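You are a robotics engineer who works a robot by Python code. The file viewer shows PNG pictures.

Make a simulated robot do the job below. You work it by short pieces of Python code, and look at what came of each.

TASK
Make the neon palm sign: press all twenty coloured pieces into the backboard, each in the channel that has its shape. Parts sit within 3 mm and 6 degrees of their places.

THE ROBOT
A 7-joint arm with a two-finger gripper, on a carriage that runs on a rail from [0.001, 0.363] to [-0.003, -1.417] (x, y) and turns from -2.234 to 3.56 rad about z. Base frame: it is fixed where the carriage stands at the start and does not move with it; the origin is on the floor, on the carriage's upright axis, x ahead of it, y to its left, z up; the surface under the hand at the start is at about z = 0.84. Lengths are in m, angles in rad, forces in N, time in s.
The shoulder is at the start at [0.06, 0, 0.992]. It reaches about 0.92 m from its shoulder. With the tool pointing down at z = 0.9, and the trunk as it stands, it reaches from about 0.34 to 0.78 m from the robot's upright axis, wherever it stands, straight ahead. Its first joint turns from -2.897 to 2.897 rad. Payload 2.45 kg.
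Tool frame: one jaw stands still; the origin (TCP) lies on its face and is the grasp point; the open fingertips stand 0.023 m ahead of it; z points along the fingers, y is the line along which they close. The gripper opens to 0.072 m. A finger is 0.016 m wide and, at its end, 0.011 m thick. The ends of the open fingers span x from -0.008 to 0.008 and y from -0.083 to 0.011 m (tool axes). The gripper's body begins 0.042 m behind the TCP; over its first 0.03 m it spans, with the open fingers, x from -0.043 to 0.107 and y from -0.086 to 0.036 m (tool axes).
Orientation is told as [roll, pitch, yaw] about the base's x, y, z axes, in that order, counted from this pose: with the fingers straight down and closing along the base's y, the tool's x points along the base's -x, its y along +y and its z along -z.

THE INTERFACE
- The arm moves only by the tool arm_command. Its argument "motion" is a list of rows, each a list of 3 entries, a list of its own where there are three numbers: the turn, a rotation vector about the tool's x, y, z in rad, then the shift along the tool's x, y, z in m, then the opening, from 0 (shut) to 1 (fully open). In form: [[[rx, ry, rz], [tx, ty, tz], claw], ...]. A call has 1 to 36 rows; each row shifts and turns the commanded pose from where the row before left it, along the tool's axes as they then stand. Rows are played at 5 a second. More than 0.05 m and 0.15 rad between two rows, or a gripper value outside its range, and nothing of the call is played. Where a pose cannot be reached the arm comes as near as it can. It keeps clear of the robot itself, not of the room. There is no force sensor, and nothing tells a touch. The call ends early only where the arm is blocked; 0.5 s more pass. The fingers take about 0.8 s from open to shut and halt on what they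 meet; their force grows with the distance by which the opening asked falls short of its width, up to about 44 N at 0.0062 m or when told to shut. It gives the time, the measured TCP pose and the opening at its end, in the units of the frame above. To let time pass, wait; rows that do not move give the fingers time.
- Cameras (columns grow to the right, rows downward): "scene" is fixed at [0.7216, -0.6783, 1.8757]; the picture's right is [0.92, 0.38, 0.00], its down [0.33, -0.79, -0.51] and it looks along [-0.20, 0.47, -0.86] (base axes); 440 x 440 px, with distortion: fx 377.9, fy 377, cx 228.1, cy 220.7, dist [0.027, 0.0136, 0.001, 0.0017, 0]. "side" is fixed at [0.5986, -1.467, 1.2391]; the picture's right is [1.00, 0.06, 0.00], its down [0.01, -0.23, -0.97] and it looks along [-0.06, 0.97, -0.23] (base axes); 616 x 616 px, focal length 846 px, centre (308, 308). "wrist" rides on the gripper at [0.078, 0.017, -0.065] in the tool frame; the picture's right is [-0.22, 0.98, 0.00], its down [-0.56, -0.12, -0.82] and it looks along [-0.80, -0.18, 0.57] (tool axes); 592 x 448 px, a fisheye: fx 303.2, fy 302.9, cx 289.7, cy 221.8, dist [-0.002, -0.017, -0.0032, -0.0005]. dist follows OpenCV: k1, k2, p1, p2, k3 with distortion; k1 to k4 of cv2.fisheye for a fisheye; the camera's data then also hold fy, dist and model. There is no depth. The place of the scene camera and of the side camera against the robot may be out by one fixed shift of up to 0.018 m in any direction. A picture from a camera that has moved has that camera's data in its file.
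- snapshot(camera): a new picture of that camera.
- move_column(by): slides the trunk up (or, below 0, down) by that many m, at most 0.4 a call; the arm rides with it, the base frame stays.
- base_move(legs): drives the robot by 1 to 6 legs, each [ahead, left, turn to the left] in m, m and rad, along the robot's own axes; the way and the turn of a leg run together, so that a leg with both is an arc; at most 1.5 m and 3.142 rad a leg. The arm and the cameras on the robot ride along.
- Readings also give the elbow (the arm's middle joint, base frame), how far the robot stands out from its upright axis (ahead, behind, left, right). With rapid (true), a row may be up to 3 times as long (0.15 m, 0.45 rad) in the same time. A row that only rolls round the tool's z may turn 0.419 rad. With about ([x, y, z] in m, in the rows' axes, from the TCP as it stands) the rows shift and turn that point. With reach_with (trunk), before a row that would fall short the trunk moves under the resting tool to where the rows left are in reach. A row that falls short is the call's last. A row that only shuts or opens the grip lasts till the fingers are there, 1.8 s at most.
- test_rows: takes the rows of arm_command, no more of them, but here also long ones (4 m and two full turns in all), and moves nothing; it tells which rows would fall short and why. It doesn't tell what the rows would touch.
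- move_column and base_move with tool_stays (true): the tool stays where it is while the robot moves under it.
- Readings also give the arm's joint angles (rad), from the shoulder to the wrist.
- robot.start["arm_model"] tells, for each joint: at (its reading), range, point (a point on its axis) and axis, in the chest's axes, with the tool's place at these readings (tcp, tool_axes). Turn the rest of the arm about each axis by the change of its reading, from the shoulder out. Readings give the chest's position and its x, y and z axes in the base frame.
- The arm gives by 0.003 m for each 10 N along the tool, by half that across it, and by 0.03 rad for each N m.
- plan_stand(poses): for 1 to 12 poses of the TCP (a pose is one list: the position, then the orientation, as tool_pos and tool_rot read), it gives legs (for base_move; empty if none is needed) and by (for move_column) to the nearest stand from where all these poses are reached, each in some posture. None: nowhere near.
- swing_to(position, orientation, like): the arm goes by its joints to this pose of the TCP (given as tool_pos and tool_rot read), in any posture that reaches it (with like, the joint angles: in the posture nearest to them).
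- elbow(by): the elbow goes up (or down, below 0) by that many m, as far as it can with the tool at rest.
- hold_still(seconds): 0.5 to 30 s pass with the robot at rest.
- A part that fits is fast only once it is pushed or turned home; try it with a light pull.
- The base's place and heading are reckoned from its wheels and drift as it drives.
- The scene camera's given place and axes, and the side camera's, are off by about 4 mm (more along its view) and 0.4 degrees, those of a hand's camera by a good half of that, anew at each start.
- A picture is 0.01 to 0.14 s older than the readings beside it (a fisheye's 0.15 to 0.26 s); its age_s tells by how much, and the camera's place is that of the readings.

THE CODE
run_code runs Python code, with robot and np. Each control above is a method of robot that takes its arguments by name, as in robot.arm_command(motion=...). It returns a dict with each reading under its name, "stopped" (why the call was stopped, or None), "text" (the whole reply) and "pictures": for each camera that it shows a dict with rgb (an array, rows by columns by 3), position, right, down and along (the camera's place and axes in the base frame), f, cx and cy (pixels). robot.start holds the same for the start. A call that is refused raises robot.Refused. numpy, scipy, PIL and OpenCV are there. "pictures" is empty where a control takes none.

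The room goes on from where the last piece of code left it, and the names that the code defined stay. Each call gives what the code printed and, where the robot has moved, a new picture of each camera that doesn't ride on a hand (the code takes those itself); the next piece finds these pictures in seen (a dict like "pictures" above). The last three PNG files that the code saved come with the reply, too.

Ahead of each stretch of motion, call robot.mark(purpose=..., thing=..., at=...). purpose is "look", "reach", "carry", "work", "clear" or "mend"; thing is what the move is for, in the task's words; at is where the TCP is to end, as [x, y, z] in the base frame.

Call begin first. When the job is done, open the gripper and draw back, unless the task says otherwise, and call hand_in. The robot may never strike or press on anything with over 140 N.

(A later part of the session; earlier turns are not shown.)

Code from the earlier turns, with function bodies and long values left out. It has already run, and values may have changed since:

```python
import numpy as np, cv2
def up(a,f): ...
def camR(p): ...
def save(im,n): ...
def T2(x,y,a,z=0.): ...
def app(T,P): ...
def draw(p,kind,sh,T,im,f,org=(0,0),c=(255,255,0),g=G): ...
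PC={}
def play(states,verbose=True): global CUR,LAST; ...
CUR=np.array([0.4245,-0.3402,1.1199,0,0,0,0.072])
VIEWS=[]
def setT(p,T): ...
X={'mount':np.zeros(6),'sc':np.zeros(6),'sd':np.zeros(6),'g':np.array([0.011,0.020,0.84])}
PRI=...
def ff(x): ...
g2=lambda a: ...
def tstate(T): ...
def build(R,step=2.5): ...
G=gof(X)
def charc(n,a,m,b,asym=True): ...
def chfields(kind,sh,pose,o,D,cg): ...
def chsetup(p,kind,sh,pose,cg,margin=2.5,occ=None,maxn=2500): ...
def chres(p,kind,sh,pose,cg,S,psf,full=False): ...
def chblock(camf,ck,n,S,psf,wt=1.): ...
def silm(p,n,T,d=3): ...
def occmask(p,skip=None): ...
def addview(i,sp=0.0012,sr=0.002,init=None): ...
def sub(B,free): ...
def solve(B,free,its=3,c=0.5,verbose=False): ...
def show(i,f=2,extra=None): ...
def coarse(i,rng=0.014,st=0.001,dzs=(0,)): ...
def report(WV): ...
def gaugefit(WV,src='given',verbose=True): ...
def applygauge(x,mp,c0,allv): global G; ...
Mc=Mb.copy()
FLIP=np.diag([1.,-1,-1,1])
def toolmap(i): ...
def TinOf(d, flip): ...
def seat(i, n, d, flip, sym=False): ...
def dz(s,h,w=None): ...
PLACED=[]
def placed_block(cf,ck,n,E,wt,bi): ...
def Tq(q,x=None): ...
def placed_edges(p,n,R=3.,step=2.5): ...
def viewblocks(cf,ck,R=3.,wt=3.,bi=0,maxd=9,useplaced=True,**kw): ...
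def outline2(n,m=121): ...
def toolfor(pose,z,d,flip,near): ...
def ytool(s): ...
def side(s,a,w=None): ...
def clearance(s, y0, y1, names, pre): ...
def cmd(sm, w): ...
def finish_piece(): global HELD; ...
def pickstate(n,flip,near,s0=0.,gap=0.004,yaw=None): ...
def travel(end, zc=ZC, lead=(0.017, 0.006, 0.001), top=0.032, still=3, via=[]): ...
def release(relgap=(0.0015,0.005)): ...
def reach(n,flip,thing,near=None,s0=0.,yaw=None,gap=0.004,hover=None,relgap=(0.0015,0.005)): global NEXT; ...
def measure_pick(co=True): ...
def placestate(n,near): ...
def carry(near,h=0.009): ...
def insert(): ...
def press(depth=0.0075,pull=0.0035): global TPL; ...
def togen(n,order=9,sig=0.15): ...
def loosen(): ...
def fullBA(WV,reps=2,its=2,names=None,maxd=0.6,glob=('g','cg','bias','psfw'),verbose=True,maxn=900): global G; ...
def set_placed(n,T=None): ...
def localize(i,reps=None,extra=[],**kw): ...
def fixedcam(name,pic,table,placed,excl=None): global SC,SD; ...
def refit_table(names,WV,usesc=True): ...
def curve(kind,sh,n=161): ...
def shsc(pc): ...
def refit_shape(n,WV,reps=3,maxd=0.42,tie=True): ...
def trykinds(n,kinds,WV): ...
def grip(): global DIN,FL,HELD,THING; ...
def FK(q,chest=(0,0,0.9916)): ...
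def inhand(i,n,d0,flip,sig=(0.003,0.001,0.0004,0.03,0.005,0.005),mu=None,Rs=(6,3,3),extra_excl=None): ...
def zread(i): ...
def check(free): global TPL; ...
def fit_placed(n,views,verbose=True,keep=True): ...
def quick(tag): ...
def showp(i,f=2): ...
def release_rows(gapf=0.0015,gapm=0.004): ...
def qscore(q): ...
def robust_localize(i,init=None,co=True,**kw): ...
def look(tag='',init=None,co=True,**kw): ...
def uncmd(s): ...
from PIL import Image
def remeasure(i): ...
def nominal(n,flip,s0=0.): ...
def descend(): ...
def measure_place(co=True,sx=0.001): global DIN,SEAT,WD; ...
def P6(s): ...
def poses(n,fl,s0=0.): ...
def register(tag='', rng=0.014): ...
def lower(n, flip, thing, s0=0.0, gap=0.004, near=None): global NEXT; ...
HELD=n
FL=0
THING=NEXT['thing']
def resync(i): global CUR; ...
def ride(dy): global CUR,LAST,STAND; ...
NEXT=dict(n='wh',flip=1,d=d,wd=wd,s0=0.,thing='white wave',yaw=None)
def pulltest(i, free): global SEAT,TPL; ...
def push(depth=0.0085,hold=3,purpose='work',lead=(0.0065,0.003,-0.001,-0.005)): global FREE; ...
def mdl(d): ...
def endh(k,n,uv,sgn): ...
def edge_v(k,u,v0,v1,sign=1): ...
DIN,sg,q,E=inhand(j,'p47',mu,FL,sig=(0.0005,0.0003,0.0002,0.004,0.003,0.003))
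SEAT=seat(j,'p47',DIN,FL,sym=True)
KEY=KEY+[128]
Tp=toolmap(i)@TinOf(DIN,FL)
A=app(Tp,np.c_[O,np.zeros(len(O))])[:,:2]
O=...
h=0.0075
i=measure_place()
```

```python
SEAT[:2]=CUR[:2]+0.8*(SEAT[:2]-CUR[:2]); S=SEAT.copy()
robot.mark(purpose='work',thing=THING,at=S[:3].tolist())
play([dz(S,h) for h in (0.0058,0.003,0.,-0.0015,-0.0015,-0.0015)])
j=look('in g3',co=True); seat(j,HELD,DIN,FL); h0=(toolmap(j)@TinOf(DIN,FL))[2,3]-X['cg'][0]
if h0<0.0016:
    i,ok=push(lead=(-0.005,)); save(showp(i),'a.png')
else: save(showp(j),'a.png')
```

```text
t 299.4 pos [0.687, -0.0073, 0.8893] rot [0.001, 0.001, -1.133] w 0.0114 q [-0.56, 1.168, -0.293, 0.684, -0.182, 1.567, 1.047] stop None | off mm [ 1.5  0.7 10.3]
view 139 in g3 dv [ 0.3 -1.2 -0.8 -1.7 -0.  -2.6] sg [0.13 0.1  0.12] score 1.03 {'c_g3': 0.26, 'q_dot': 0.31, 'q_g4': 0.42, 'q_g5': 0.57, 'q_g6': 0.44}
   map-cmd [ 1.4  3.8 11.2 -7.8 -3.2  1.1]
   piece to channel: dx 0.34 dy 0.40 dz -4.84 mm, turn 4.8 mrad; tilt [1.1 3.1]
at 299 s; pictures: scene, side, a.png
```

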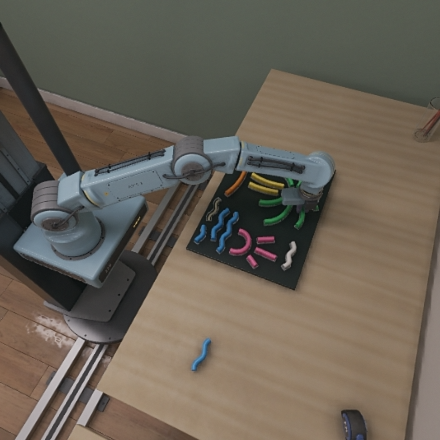

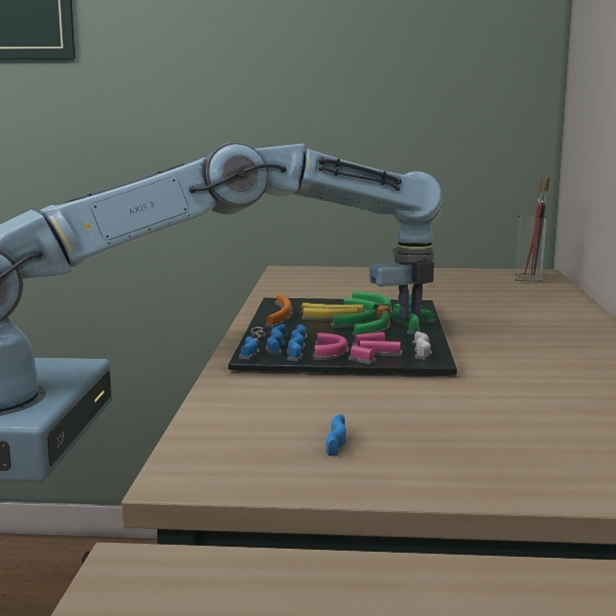

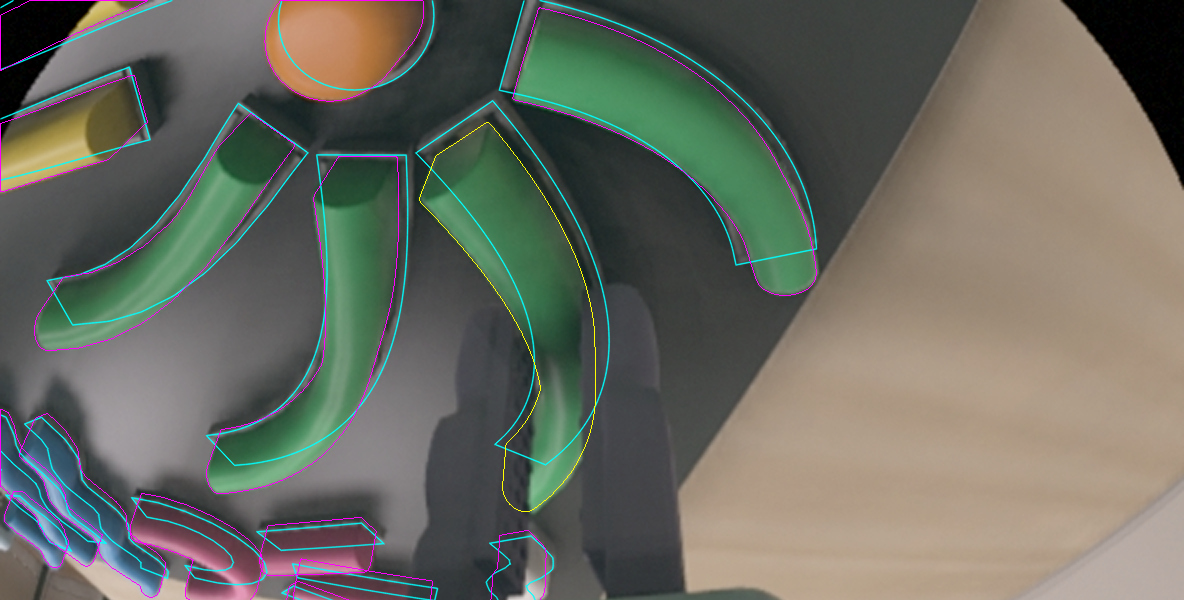

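```python
KEY=KEY+[135,138]
old={k:X[k].copy() for k in ('s_g3','p_g3','c_g3')}
sg,tags,allr=fullBA(KEY+[137,139],names=['g3'],glob=(),maxd=0.55,maxn=900,reps=2,its=2,verbose=False)
print([(t,round(float(np.sqrt(np.mean(r**2))),2)) for t,r in zip(tags,allr) if t[1][2:] in ('g3',)])
for k in old: print(k,X[k].round(4),'chg',((X[k]-old[k])*1000).round(2),(sg[k]*1000).round(2))
for k in (136,137,138,139):
    d,sg_,q,E=inhand(k,'g3',DIN,FL,sig=(0.001,0.001,0.0005,0.02,0.005,0.01)); print(k,(d*1000).round(2),(sg_*1000).round(2),q)
seat(139,'g3',d,FL)
im=show(139,f=4); raw=up(g2(VIEWS[139]['rgb']),4)
save(np.hstack([im[150:1100,750:1300],raw[150:1100,750:1300]]),'a.png')
p=robot.snapshot(camera='side')['pictures']['side']
im=p['rgb'][290:350,375:455]; Image.fromarray(cv2.resize(im,None,fx=12,fy=12,interpolation=cv2.INTER_CUBIC)).save('b.png')
```

```text
[((1, 'p_g3'), 0.18), ((6, 'p_g3'), 0.22), ((6, 'c_g3'), 0.27), ((8, 'p_g3'), 0.25), ((8, 'c_g3'), 0.15), ((14, 'c_g3'), 0.17), ((15, 'c_g3'), 0.15), ((17, 'p_g3'), 0.12), ((21, 'p_g3'), 0.19), ((23, 'c_g3'), 0.31), ((73, 'p_g3'), 0.17), ((80, 'c_g3'), 0.24), ((86, 'c_g3'), 0.2), ((91, 'c_g3'), 0.22), ((97, 'c_g3'), 0.16), ((105, 'c_g3'), 0.33), ((119, 'p_g3'), 0.23), ((120, 'p_g3'), 0.25), ((123, 'c_g3'), 0.09), ((128, 'c_g3'), 0.18), ((135, 'p_g3'), 0.48), ((138, 'c_g3'), 0.28), ((137, 'c_g3'), 0.36), ((139, 'c_g3'), 0.24)]
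s_g3 [ 0.1027 11.6452 -5.5097 -2.473 ] chg [   0.36 -203.14 -324.78 -580.35] [  0.09  64.27 146.1  243.81]
p_g3 [ 0.7754 -0.4659  3.0943] chg [ 0.14 -0.01 -0.23] [0.09 0.06 1.29]
c_g3 [ 0.6876 -0.0149  1.844 ] chg [-0.03  0.1  -0.58] [0.03 0.05 0.91]
136 [ -9.87  -5.63  30.97 175.49  -0.28   1.48] [0.23 0.14 0.34 3.34 4.68 3.21] (119, 0.46, -0.57)
137 [ -9.72  -5.3   30.85 168.16  -0.83   4.97] [0.27 0.14 0.37 3.36 4.55 3.46] (124, 0.47, -0.16)
138 [ -9.71  -5.25  30.91 168.25  -0.78   6.41] [0.25 0.13 0.38 3.86 4.57 3.85] (109, 0.36, 0.01)
139 [ -9.75  -5.16  30.71 162.81   0.56  -5.31] [0.32 0.16 0.39 3.67 4.68 3.91] (98, 0.36, -0.14)
   piece to channel: dx 0.08 dy 0.55 dz -4.87 mm, turn -0.7 mrad; tilt [-4.7  3. ]
at 299 s; pictures: a.png, b.png
```

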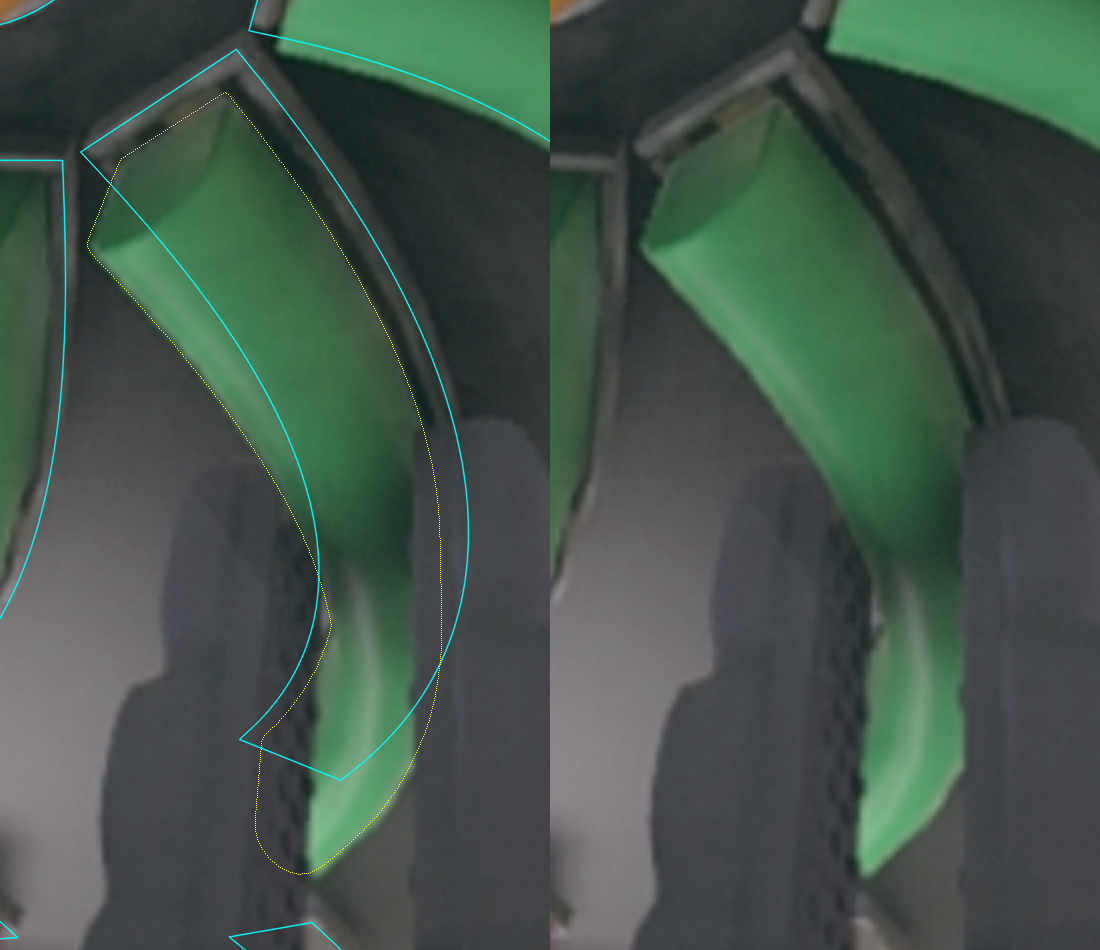

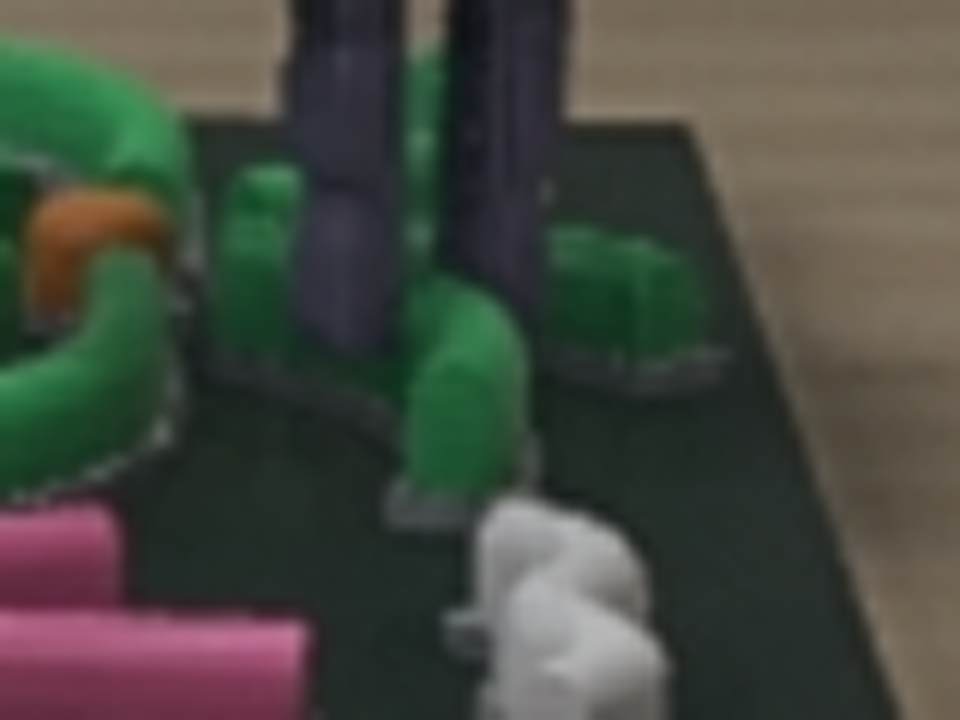

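```python
DIN=0.5*(DIN+d); dl=np.array([0.00035,0.0009])
def sh(f,h):
    s=dz(S,h); s[:2]+=f*dl; return s
robot.mark(purpose='mend',thing=THING,at=sh(0.85,0)[:3].tolist())
play([sh(0,0.002),sh(0.2,0.0044),sh(0.7,0.0042),sh(1,0.0036),sh(1,0.002),sh(0.85,0),sh(0.85,-0.0012),sh(0.85,-0.0012),sh(0.85,-0.0012)]); SEAT=sh(0.85,0)
j=look('in g3',co=True); seat(j,HELD,DIN,FL); h0=(toolmap(j)@TinOf(DIN,FL))[2,3]-X['cg'][0]
d,sg_,q,E=inhand(j,'g3',DIN,FL,sig=(0.001,0.001,0.0005,0.02,0.005,0.02)); print((d*1000).round(2),q); save(showp(j),'a.png')
```

```text
t 301.3 pos [0.6867, -0.0071, 0.8894] rot [0.0, 0.003, -1.133] w 0.0114 q [-0.56, 1.166, -0.293, 0.686, -0.182, 1.567, 1.047] stop None | off mm [ 0.9  0.1 10.1]
view 140 in g3 dv [ 0.3 -1.3 -0.8 -2.   0.5 -2.2] sg [0.11 0.08 0.11] score 0.87 {'c_g3': 0.27, 'q_dot': 0.26, 'q_g4': 0.46, 'q_sun': 0.21, 'q_g5': 0.6, 'q_g6': 0.43, 'q_y1': 0.17}
   map-cmd [ 0.8  3.2 10.9 -8.1 -3.4  2.4]
   piece to channel: dx 0.48 dy 0.31 dz -4.86 mm, turn 2.3 mrad; tilt [-0.6  3.5]
[ -9.79  -5.18  30.68 163.4    0.42  -8.3 ] (104, 0.46, -0.15)
at 301 s; pictures: scene, side, a.png
```

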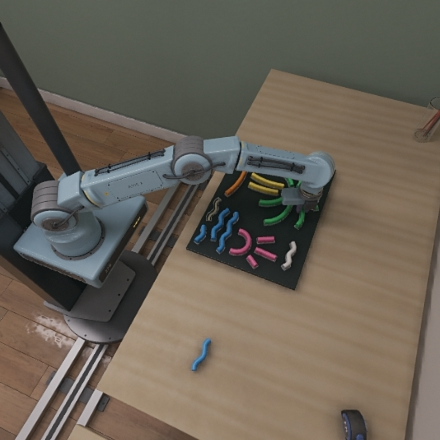

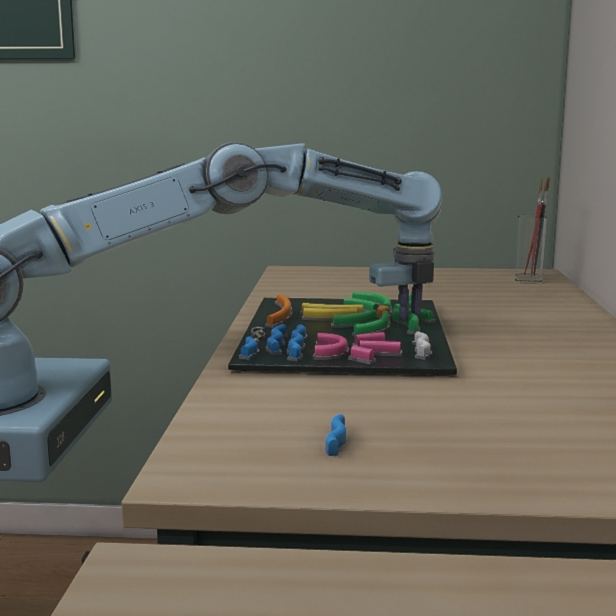

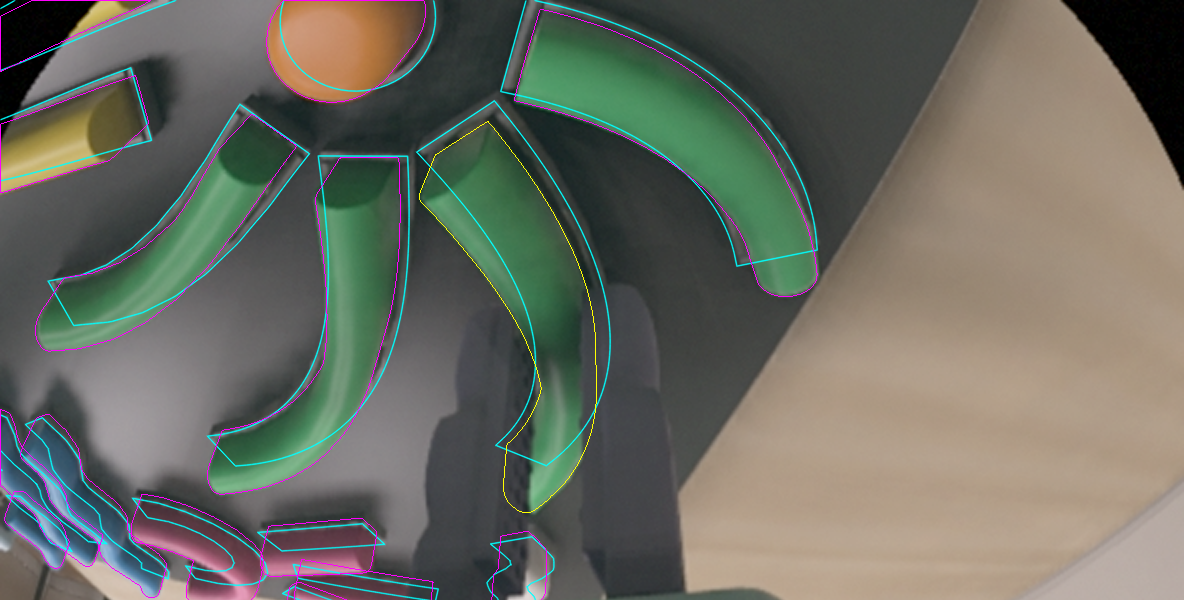

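```python
S=sh(0.6,0); SEAT=S.copy()
play([dz(S,0.003),dz(S,0.0066),dz(S,0.0066),dz(S,0.0066),dz(S,0.0066)])
i=measure_place(); save(showp(i),'a.png')
```

```text
t 302.4 pos [0.6879, -0.006, 0.8914] rot [0.0, 0.006, -1.132] w 0.0114 q [-0.559, 1.162, -0.291, 0.689, -0.18, 1.569, 1.044] stop None | off mm [2.2 1.4 4.3]
view 141 over g3 dv [ 1.2 -1.8 -1.3 -1.6 -2.  -1.7] sg [0.13 0.09 0.12] score 1.04 {'c_g3': 0.26, 'q_dot': 0.26, 'q_g4': 0.45, 'q_g5': 0.56, 'q_g6': 0.48}
   map-cmd [ 0.9  3.3  4.2 -6.5 -4.2  6.9]
   held [ -9.72  -5.12  30.72 164.95   0.44  -3.14] (109, 0.48, -0.04) change [-0.05  0.15 -0.03 -0.11  0.33 -0.75]
   piece to channel: dx 0.43 dy 0.27 dz -5.94 mm, turn 0.6 mrad; tilt [3.2 5.2]
at 302 s; pictures: scene, side, a.png
```

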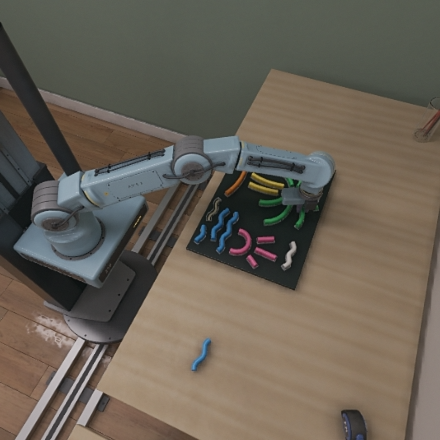

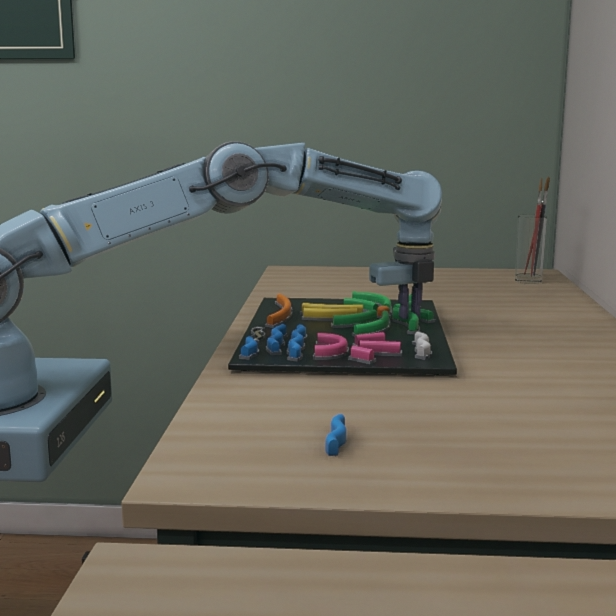

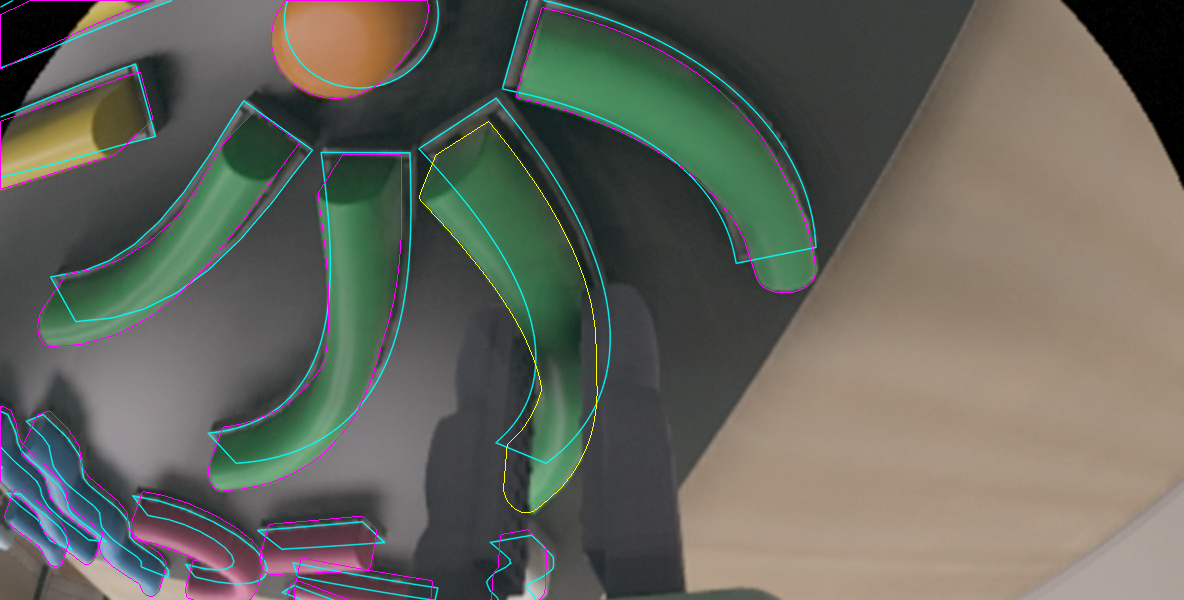

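```python
print({n:((X['q_'+n][:4]-np.r_[X['c_'+n],0])*1000).round(2).tolist() for n in PLACED})
Q0={n:X['q_'+n].copy() for n in PLACED}; P0={n:PRI['q_'+n] for n in PLACED}
for n in PLACED:
    X['q_'+n][:]=np.r_[X['c_'+n],0.0006,0,0]; PRI['q_'+n]=(X['q_'+n].copy(),np.array([3e-4,3e-4,0.006*(n!='dot'),2e-4,0,0]))
for k in (138,139,140,141):
    v0=X['v%d'%k].copy(); sg,q=localize(k); print(k,((X['v%d'%k]-v0)*1000).round(2),q); seat(k,'g3',DIN,FL)
```

```text
{'p66': [0.06, 0.0, -5.78, 0.68], 'dot': [-0.0, -0.05, 0.0, 0.3], 'p35': [-0.11, 0.22, -14.38, 0.77], 'g4': [-0.45, -0.34, -0.72, 0.8], 'b58': [0.03, -0.19, -1.85, 0.47], 'b120': [0.19, -0.73, -8.55, 1.15], 'b146': [0.24, 0.36, -0.49, 0.8], 'g1': [0.17, 0.01, 1.71, 0.8], 'sun': [-0.09, 0.18, 0.78, 0.73], 'g5': [0.04, -0.05, 0.51, 0.8], 'isl': [0.04, 0.21, 1.42, 0.8], 'g6': [-0.14, 0.43, -2.84, 0.8], 'g7': [-0.22, -0.01, 1.37, 0.8], 'y1': [-0.03, -0.08, -3.97, 0.8], 'y2': [0.05, -0.2, -1.37, 0.8], 'g2': [0.07, 0.28, -1.72, 0.8], 'wh': [-0.21, -0.15, -2.1, 0.8], 'p47': [0.0, 0.0, 0.0, 0.8]}
138 [-0.17  0.27  0.23  1.06 -0.26  2.25] {'c_g3': 0.25, 'q_dot': 0.53, 'q_g4': 0.33, 'q_sun': 0.27, 'q_g5': 0.66, 'q_g6': 0.43}
   piece to channel: dx -0.29 dy 1.26 dz -7.40 mm, turn -4.6 mrad; tilt [2.3 2.8]
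139 [-0.23  0.28  0.16  0.77  0.33  2.74] {'c_g3': 0.22, 'q_dot': 0.5, 'q_g4': 0.44, 'q_g5': 0.7, 'q_g6': 0.4}
   piece to channel: dx 0.17 dy 0.75 dz -4.91 mm, turn 2.8 mrad; tilt [-1.7  0.7]
140 [-0.12  0.42  0.2   2.17 -0.35  2.67] {'c_g3': 0.26, 'q_dot': 0.53, 'q_g4': 0.41, 'q_g5': 0.67, 'q_g6': 0.38, 'q_y1': 0.78}
   piece to channel: dx 0.44 dy 0.51 dz -4.90 mm, turn 4.0 mrad; tilt [0.9 1.5]
141 [-0.35  0.26  0.15  0.81  1.28  2.82] {'c_g3': 0.24, 'q_dot': 0.39, 'q_g4': 0.33, 'q_sun': 0.21, 'q_g5': 0.67, 'q_g6': 0.35}
   piece to channel: dx 0.49 dy 0.48 dz -5.99 mm, turn 1.2 mrad; tilt [3.9 2.1]
at 302 s; pictures: none, as the robot has not moved
```

```python
S=SEAT.copy(); S[:2]=CUR[:2]+np.array([0.0007,0.0006]); S[3]=CUR[3]+0.002; SEAT=S
robot.mark(purpose='work',thing=THING,at=S[:3].tolist())
play([dz(S,h) for h in (0.0060,0.0055,0.0035,0.001,-0.001,-0.001,-0.001)])
j=look('in g3',co=True); seat(j,HELD,DIN,FL); h0=(toolmap(j)@TinOf(DIN,FL))[2,3]-X['cg'][0]
d,sg_,q,E=inhand(j,'g3',DIN,FL,sig=(0.001,0.001,0.0005,0.02,0.005,0.02)); print((d*1000).round(2),q)
if h0<0.0016:
    i,ok=push(lead=(-0.005,)); save(showp(i),'a.png')
else: save(showp(j),'a.png')
```

```text
t 303.9 pos [0.6871, -0.0046, 0.8869] rot [0.004, 0.011, -1.134] w 0.0114 q [-0.559, 1.169, -0.288, 0.688, -0.173, 1.557, 1.051] stop None | off mm [0.7 2.2 6.7]
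view 142 in g3 dv [-0.1 -0.2 -0.4 -1.2  0.1  0.8] sg [0.13 0.1  0.11] score 1.17 {'c_g3': 0.21, 'q_dot': 0.42, 'q_g4': 0.51, 'q_g5': 0.86, 'q_g6': 0.38}
   map-cmd [ 0.6  4.   6.4 -9.1  2.   9.3]
   piece to channel: dx -0.03 dy -1.11 dz -1.21 mm, turn 1.3 mrad; tilt [ 6.6 -0.6]
[ -9.97  -5.35  30.79 160.72   0.48  -9.16] (89, 0.48, -0.48)
t 304.8 pos [0.687, -0.0046, 0.8869] rot [0.005, 0.009, -1.134] w 0.0114 q [-0.559, 1.169, -0.29, 0.689, -0.171, 1.552, 1.052] stop None | off mm [ 0.6  2.2 14.2]
view 143 press g3 dv [ 0.2 -0.7 -1.4 -0.5 -0.5  0.3] sg [0.13 0.09 0.1 ] score 1.03 {'c_g3': 0.2, 'q_dot': 0.41, 'q_g4': 0.42, 'q_g5': 0.75, 'q_g6': 0.29}
   map-cmd [ 0.4  3.9 14.  -8.8  5.   8.2]
   piece to channel: dx 0.03 dy -1.06 dz -1.24 mm, turn 1.0 mrad; tilt [ 5.9 -3.8]
t 306.1 pos [0.6872, -0.0046, 0.8869] rot [0.002, 0.011, -1.134] w 0.0114 q [-0.559, 1.169, -0.288, 0.689, -0.173, 1.559, 1.049] stop None | off mm [0.8 2.2 2.3]
view 144 pull g3 dv [-0.9 -0.7 -0.9  0.2  0.9  0.1] sg [0.14 0.08 0.11] score 1.19 {'c_g3': 0.22, 'q_dot': 0.43, 'q_g4': 0.36, 'q_g5': 0.83, 'q_g6': 0.37, 'q_y1': 0.74}
   map-cmd [ 0.6  4.   2.1 -9.6  2.5 10. ]
   FAST free 4.1 delta -2.0 depth 1.24 moved [0.05 0.06 0.04] read rise [ 0.4  0.  -0.3]
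at 306 s; pictures: scene, side, a.png
```

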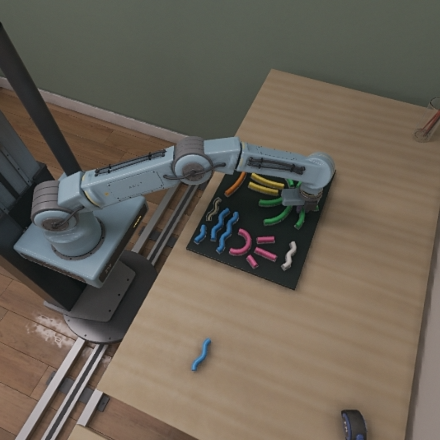

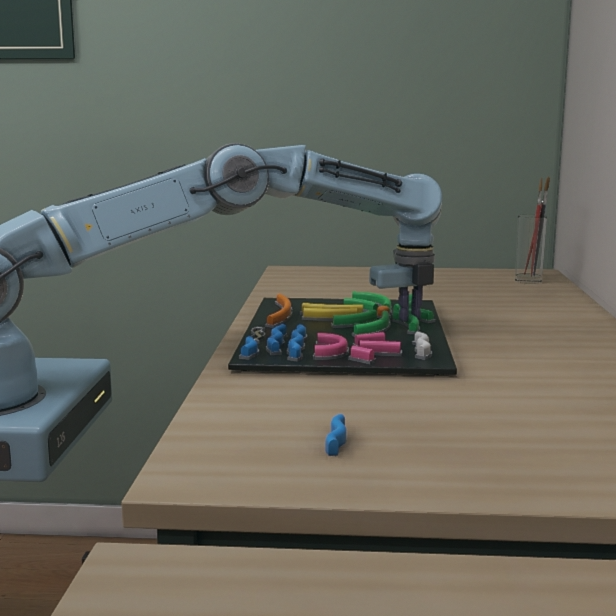

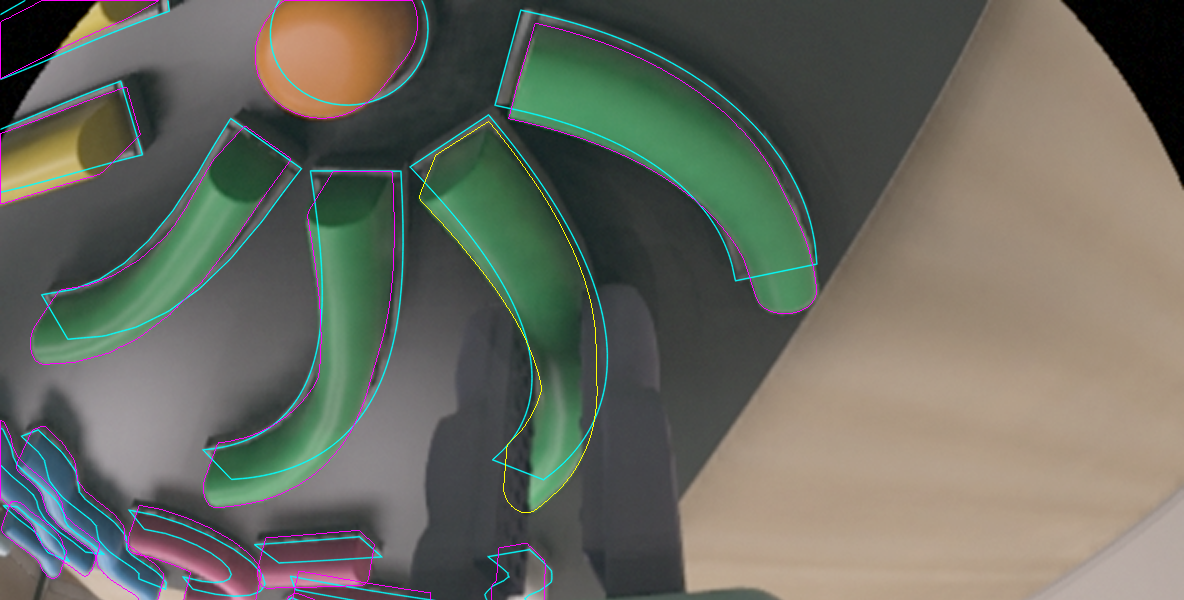

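```python
TPL=T2(*X['c_g3'],X['cg'][0]); OFF=np.array([-0.0005,0.0018,0.0012])
for n in PLACED:
    X['q_'+n][:]=0.5*(Q0[n]+np.r_[X['c_'+n],0.0006,0,0])
reach('b88',0,'last blue wave',near=-1.64,gap=0.0045)
i=measure_pick(); save(showp(i),'a.png')
```

```text
b88 pick [ 0.5821 -0.517   0.8715 -1.6448  0.      0.    ] clear [(9000.0, None), (9000.0, None)]
t 311.3 pos [0.5845, -0.5165, 0.8738] rot [0.004, 0.006, -1.652] w 0.0256 q [0.098, 0.784, -0.382, 1.628, 0.134, 0.935, 0.761] stop None | off mm [-1.4  2.5  3.5]
view 145 at b88 dv [ 0.4  0.   0.4 -1.4 -1.6  1.1] sg [0.34 0.28 0.48] score 0.69 {'p_b88': 0.31}
   map-cmd [-0.8  2.9  3.5 -7.6  2.9  4.6]
   in tool: map [ -1.3 -13.1  32.9  -6.4   2.9  -4.6] seen [ -1.3 -13.   32.8  -8.4   2.9  -4.7] (81, 0.38, 0.03) wanted [ 0.  -9.  30.6  1.2  0.   0. ]
   shift [-4.  -0.8 -2.3  9.6  0.   0. ]
at 311 s; pictures: scene, side, a.png
```

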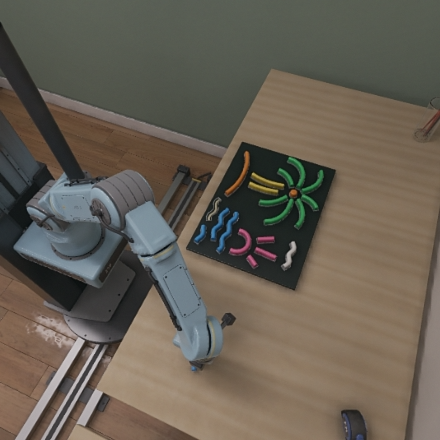

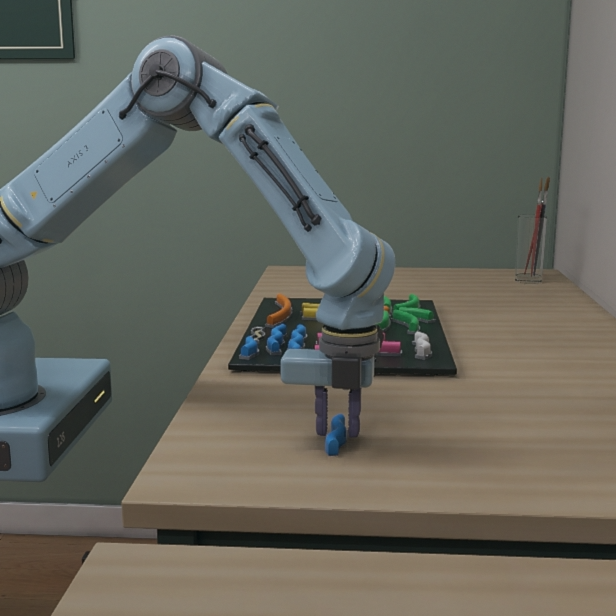

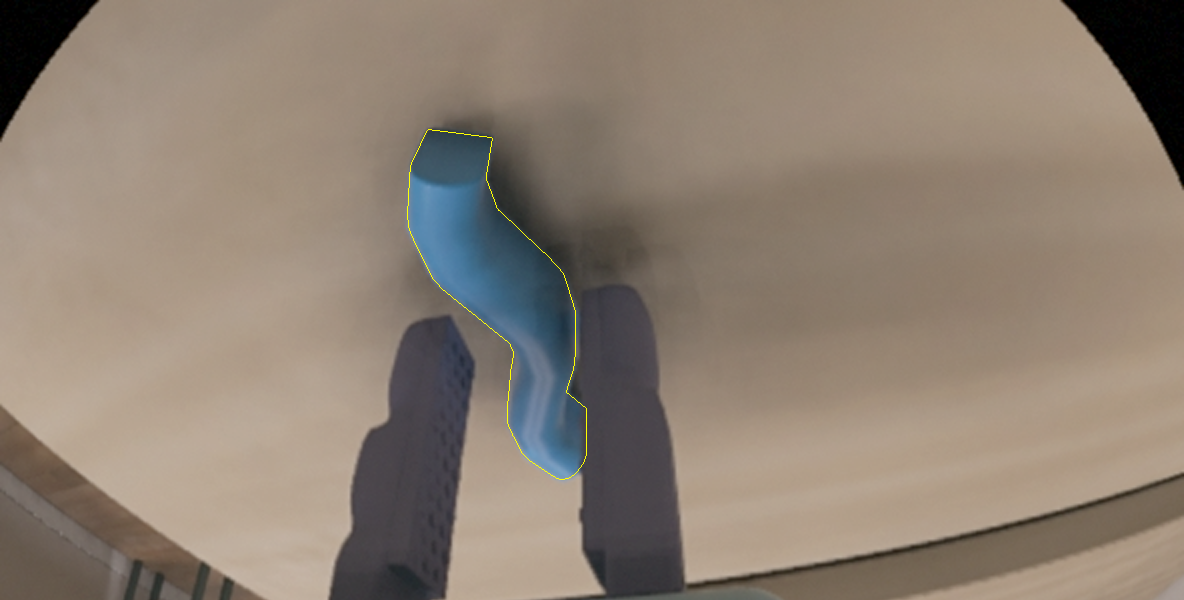

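```python
NEXT['dl'][2]*=0.8
i=grip(); save(showp(i),'a.png')
d,sg,q,E=inhand(i,'b88',DIN,FL,sig=(0.002,0.001,0.001,0.03,0.004,0.004)); print('z free',(d*1000).round(2),(sg*1000).round(2),q,zread(i)*1000,zread(i-1)*1000)
OFF=np.array([0.0003,0.003,0.004])
carry(-1.56,h=0.014); i=measure_place(); save(showp(i),'b.png')
```

```text
t 312.2 pos [0.5799, -0.5177, 0.8706] rot [0.004, 0.007, -1.642] w 0.0130 q [0.101, 0.78, -0.379, 1.642, 0.138, 0.923, 0.752] stop None | off mm [-2.7  2.1  2.1]
view 146 gripped b88 dv [ 0.4  0.   0.4 -1.4 -1.6  1.1] sg [1000. 1000. 1000.] score 9.00 {}
   map-cmd [-0.7  2.8  2.4 -8.   1.9  1.6]
   held [-0.84 -9.18 29.96  8.69  0.05 -0.02] +- [0.3  0.17 0.28 3.81 3.97 3.46] (63, 0.62, 0.0) hz 29.98
z free [-0.81 -9.18 30.01  9.01  0.26  0.12] [0.48 0.28 0.64 2.06 3.9  3.17] (62, 0.66, 0.07) [2.51536354 2.09471325 1.7600653 ] [3.63857878 3.46471841 1.45897542]
b88 place [ 0.4342 -0.1006  0.8846 -1.5626  0.      0.    ] clear [(6.5, 'b120'), (29.1, 'b120')]
t 315.9 pos [0.435, -0.1011, 0.8989] rot [0.001, 0.01, -1.567] w 0.0130 q [-0.822, 0.527, -0.361, 2.049, 0.147, 0.714, 1.623] stop None | off mm [2.3 2.3 4.3]
view 147 over b88 dv [-2.  -1.2  0.8 -3.1 -0.3 -0.4] sg [0.11 0.09 0.12] score 1.00 {'c_b88': 0.29, 'q_p66': 0.23, 'q_p35': 0.5, 'q_b120': 0.49, 'q_b146': 0.75, 'q_sun': 0.41, 'q_p47': 0.11}
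   map-cmd [ 0.6  3.8  4.4 -4.5 -3.3  9.1]
   held [-0.55 -9.31 29.93 14.69 -0.05 -0.08] (160, 0.62, -0.07) change [ 0.29 -0.14 -0.03  5.99 -0.1  -0.06]
   piece to channel: dx -0.09 dy -1.29 dz -14.49 mm, turn 8.7 mrad; tilt [9.  3.4]
at 316 s; pictures: scene, side, a.png, b.png
```

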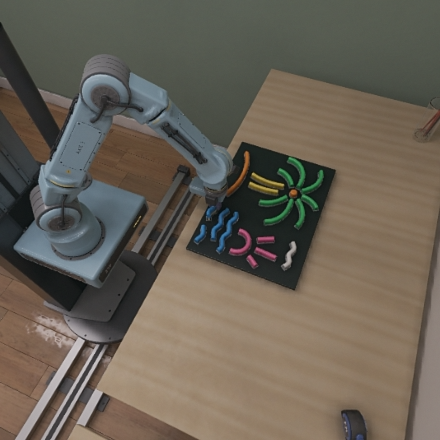

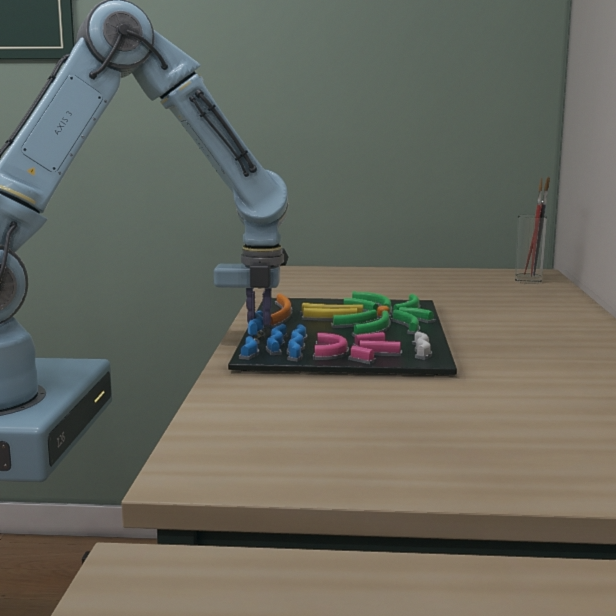

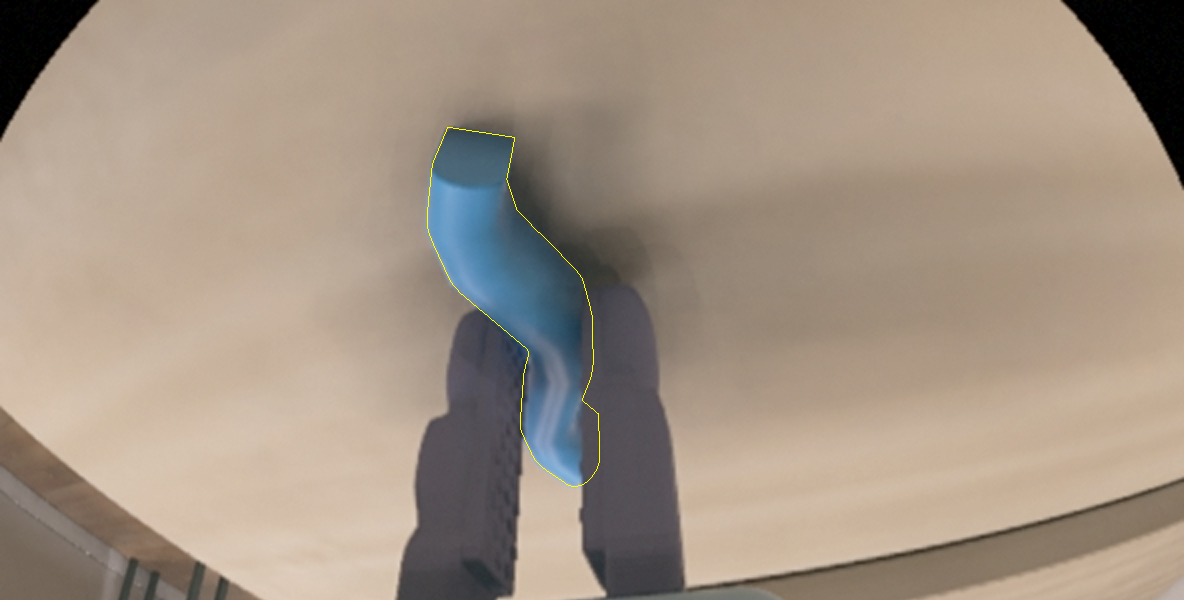

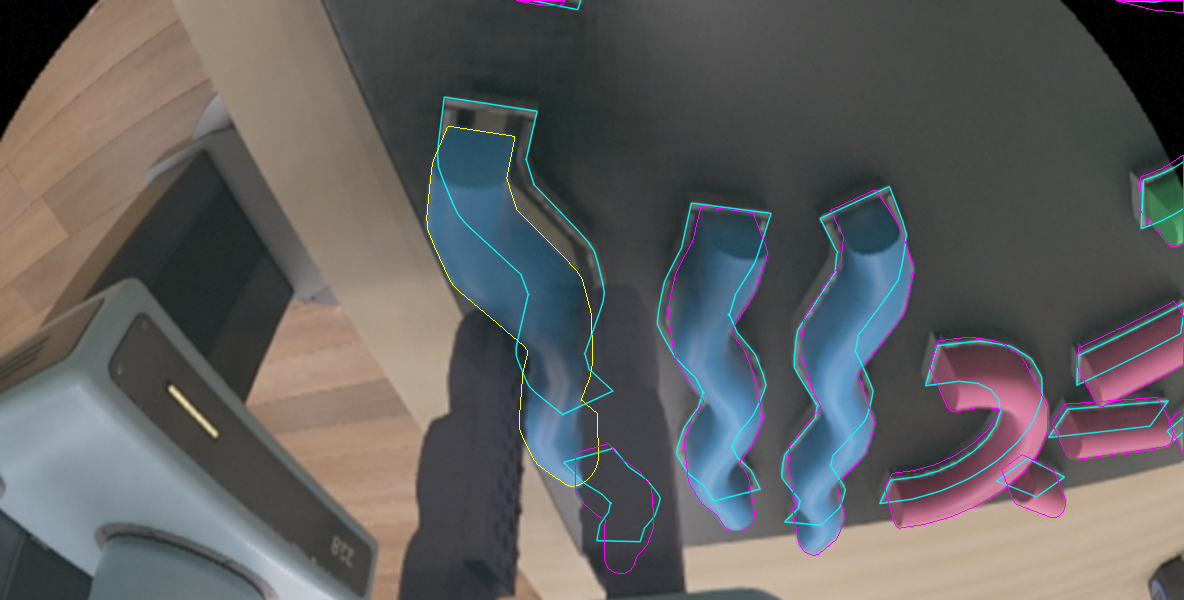

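```python
SEAT[:2]=CUR[:2]+0.85*(SEAT[:2]-CUR[:2]); h=0.0068
play([dz(SEAT,0.0105),dz(SEAT,h+0.0005),dz(SEAT,h),dz(SEAT,h),dz(SEAT,h)])
i=measure_place()
for k in (146,147,i):
    d,sg,q,E=inhand(k,'b88',DIN,FL,sig=(0.002,0.001,0.001,0.03,0.004,0.006)); print(k,(d*1000).round(2),(sg*1000).round(2),q)
seat(i,'b88',d,FL)
im=show(i,f=4); raw=up(g2(VIEWS[i]['rgb']),4)
p=setT(VIEWS[i],FLIP@Mc)
for u in E: cv2.circle(raw,tuple(np.round((u+0.5)*4-0.5).astype(int)),1,(255,0,0),-1)
draw(p,PC['b88']['kind'],X['s_b88'],FLIP@TinOf(d,FL),raw,4,g=G)
save(np.hstack([im[150:1050,780:1300],raw[150:1050,780:1300]]),'a.png')
```

```text
t 317.0 pos [0.4342, -0.1017, 0.8921] rot [0.0, 0.01, -1.56] w 0.0130 q [-0.815, 0.539, -0.351, 2.058, 0.161, 0.691, 1.614] stop None | off mm [1.6 2.7 5.2]
view 148 over b88 dv [-1.9  1.1  0.4 -4.3  5.5 -3.3] sg [0.13 0.09 0.14] score 1.08 {'c_b88': 0.3, 'q_p66': 0.14, 'q_p35': 0.68, 'q_b120': 0.39, 'q_b146': 0.64, 'q_sun': 0.38}
   map-cmd [-0.4  2.5  4.3  0.9 -2.4  8.3]
   held [-0.58 -9.16 29.91 12.22  0.21 -0.86] (149, 0.87, 0.14) change [ 0.05  0.11 -0.03 -0.67  0.24 -0.79]
   piece to channel: dx 0.83 dy 1.13 dz -6.67 mm, turn -5.9 mrad; tilt [7.7 2.6]
146 [-0.8  -9.17 29.95  9.08  0.18 -1.01] [0.34 0.18 0.27 4.11 3.99 1.56] (54, 0.66, 0.0)
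147 [-0.19 -9.1  29.39 14.1   0.46  0.94] [0.17 0.14 0.29 2.06 3.67 2.42] (164, 0.74, -0.23)
148 [-0.42 -9.04 29.58 11.3   0.48 -0.8 ] [0.27 0.17 0.38 3.32 2.94 2.95] (150, 0.75, 0.01)
   piece to channel: dx 0.68 dy 0.95 dz -7.01 mm, turn -7.0 mrad; tilt [7.5 3. ]
at 317 s; pictures: scene, side, a.png
```

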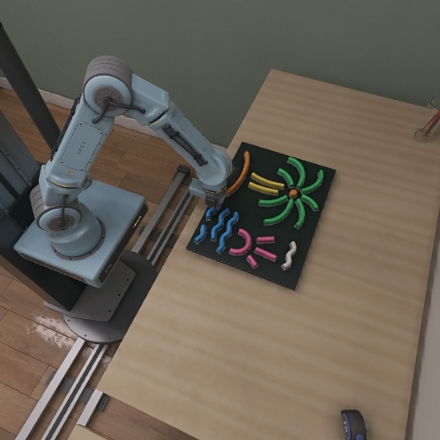

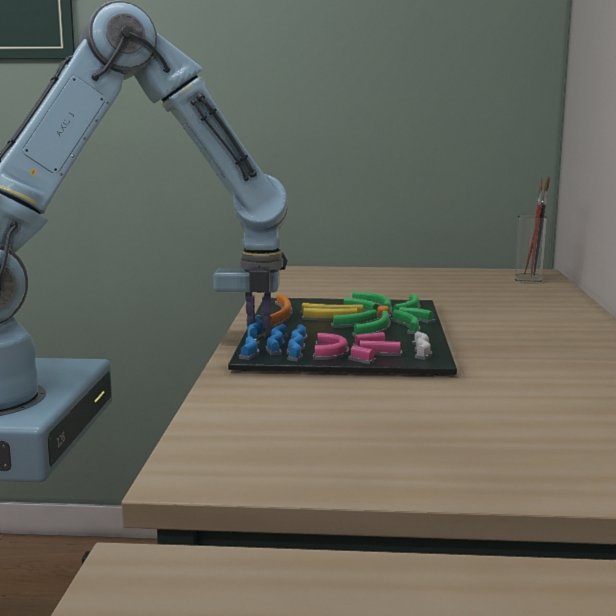

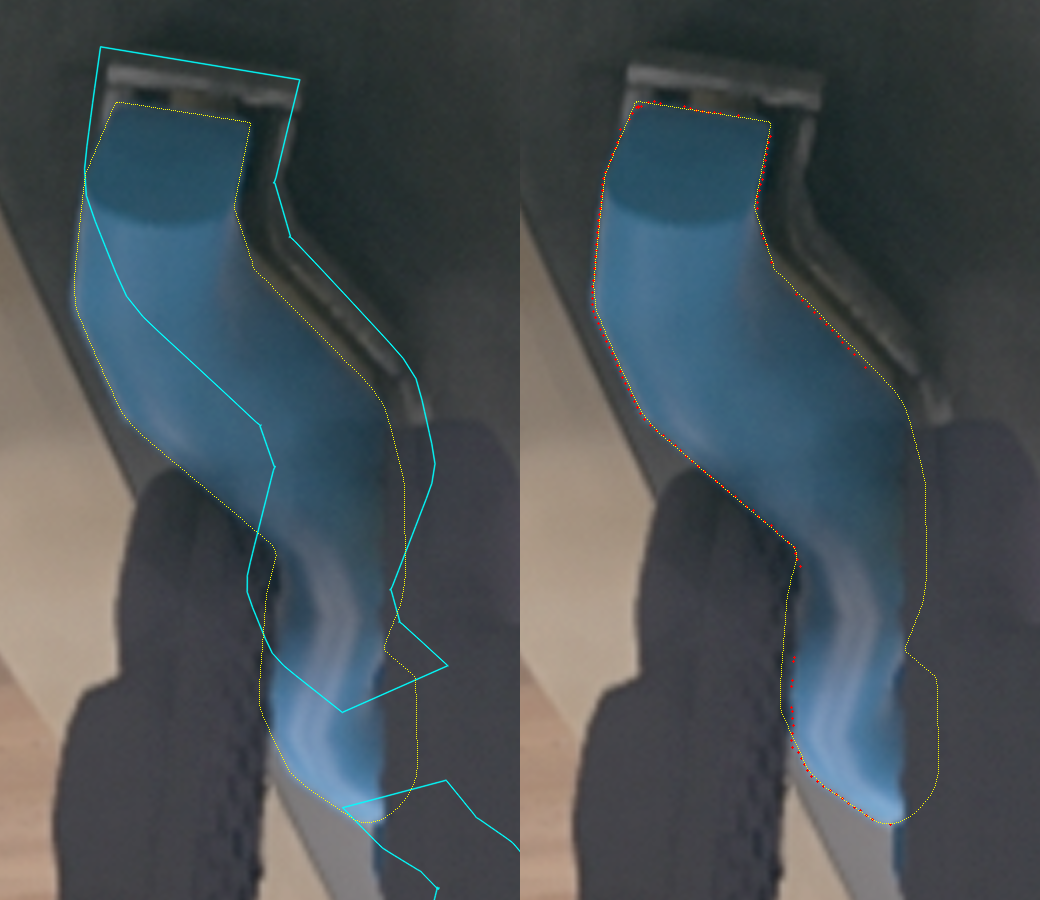

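```python
res={}
for k in (147,148):
    base=X['v%d'%k].copy(); out=[]
    for dy in (-0.002,-0.001,0,0.001):
        X['v%d'%k][:]=np.r_[-0.002,-0.001,0.0008,-0.003,0,0]+np.r_[camR(VIEWS[k])@[0,-dy,0],0,0,0]
        sg,q=localize(k); out.append((qscore(q),X['v%d'%k].copy())); print(k,dy,(X['v%d'%k]*1000).round(1),'%.2f'%qscore(q),q,((tstate(toolmap(k))-uncmd(VIEWS[k]['cur'])[:6]+np.pi)%(2*np.pi)*1000-np.pi*1000).round(1))
    res[k]=out; X['v%d'%k][:]=min(out,key=lambda t:t[0])[1]
save(np.hstack([show(k,f=4)[150:1150,780:1900] for k in (147,148)]),'a.png')
```

```text
147 -0.002 [-1.9 -1.5  0.8 -4.9 -0.8 -0.6] 0.99 {'c_b88': 0.29, 'q_p66': 0.18, 'q_p35': 0.48, 'q_b120': 0.44, 'q_b146': 0.58, 'q_sun': 0.35} [ 0.6  3.8  4.4 -4.8 -4.1  7.5]
147 -0.001 [-2.  -1.4  0.8 -3.8 -0.2 -0.3] 0.98 {'c_b88': 0.29, 'q_p66': 0.25, 'q_p35': 0.45, 'q_b120': 0.49, 'q_b146': 0.69, 'q_sun': 0.43, 'q_p47': 0.11} [ 0.6  3.8  4.4 -4.4 -3.3  8.4]
147 0 [-2.  -1.4  0.8 -4.3 -0.3 -0.5] 0.99 {'c_b88': 0.29, 'q_p66': 0.24, 'q_p35': 0.47, 'q_b120': 0.49, 'q_b146': 0.48, 'q_sun': 0.35} [ 0.6  3.8  4.4 -4.4 -3.7  8. ]
147 0.001 [-2.  -1.2  0.8 -2.6 -0.4 -0.3] 0.95 {'c_b88': 0.29, 'q_p66': 0.27, 'q_p35': 0.52, 'q_b120': 0.48, 'q_b146': 0.58, 'q_sun': 0.39, 'q_p47': 0.09} [ 0.6  3.8  4.4 -4.5 -3.2  9.6]
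148 -0.002 [-1.5  0.5 -1.5 -4.9 -0.1 -1.1] 1.09 {'c_b88': 0.31, 'q_p66': 0.14, 'q_p35': 0.68, 'q_b120': 0.56, 'q_b146': 0.57, 'q_sun': 0.29} [-0.2  4.3  5.  -4.9 -4.   8.1]
148 -0.001 [-1.6  0.4 -1.5 -5.1  0.2 -1. ] 1.07 {'c_b88': 0.31, 'q_p66': 0.14, 'q_p35': 0.68, 'q_b120': 0.56, 'q_b146': 0.51, 'q_sun': 0.31} [-0.2  4.3  4.9 -4.7 -3.8  7.7]
148 0 [-1.6  0.5 -1.5 -4.8  0.2 -1. ] 1.12 {'c_b88': 0.31, 'q_p66': 0.22, 'q_p35': 0.71, 'q_b120': 0.58, 'q_b146': 0.51, 'q_sun': 0.3} [-0.3  4.3  5.  -4.8 -3.7  8.1]
148 0.001 [-1.9  1.1  0.2 -4.1  5.3 -3.6] 1.12 {'c_b88': 0.31, 'q_p66': 0.13, 'q_p35': 0.7, 'q_b120': 0.41, 'q_b146': 0.68, 'q_sun': 0.42} [-0.4  2.6  4.4  0.9 -2.7  8.6]
at 317 s; pictures: none, as the robot has not moved
```

```python
exm=np.zeros((448,592),bool); exm[178:228,250:272]=True
ds=[]
for k in (146,147,148):
    d,sg,q,E=inhand(k,'b88',DIN,FL,sig=(0.002,0.001,0.0006,0.03,0.004,0.005),extra_excl=exm); print(k,(d*1000).round(2),(sg*1000).round(2),q); ds.append(d)
DIN=np.average(ds,0,weights=[0.5,1,1]); VIEWS[148]['Tin']=TinOf(DIN,FL); VIEWS[147]['Tin']=TinOf(DIN,FL)
seat(147,'b88',DIN,FL); SEAT=seat(148,'b88',DIN,FL)
save(np.hstack([show(k,f=4)[150:1150,780:1600] for k in (147,148)]),'c.png')
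```

```text
146 [-0.73 -9.15 29.86  9.24  0.27 -0.28] [0.15 0.26 0.36 5.85 3.97 4.37] (53, 0.24, -0.03)
147 [-0.43 -9.32 29.8  16.07  0.77 -0.17] [0.24 0.15 0.34 2.27 3.88 2.8 ] (151, 0.3, -0.12)
148 [-0.53 -9.22 29.88 13.68  0.61 -0.89] [0.19 0.15 0.25 3.7  3.89 2.66] (135, 0.36, 0.07)
   piece to channel: dx -0.11 dy -1.41 dz -14.60 mm, turn 9.6 mrad; tilt [9.1 3.9]
   piece to channel: dx 0.81 dy -0.78 dz -7.40 mm, turn 1.1 mrad; tilt [7.2 4.5]
at 317 s; pictures: c.png
```

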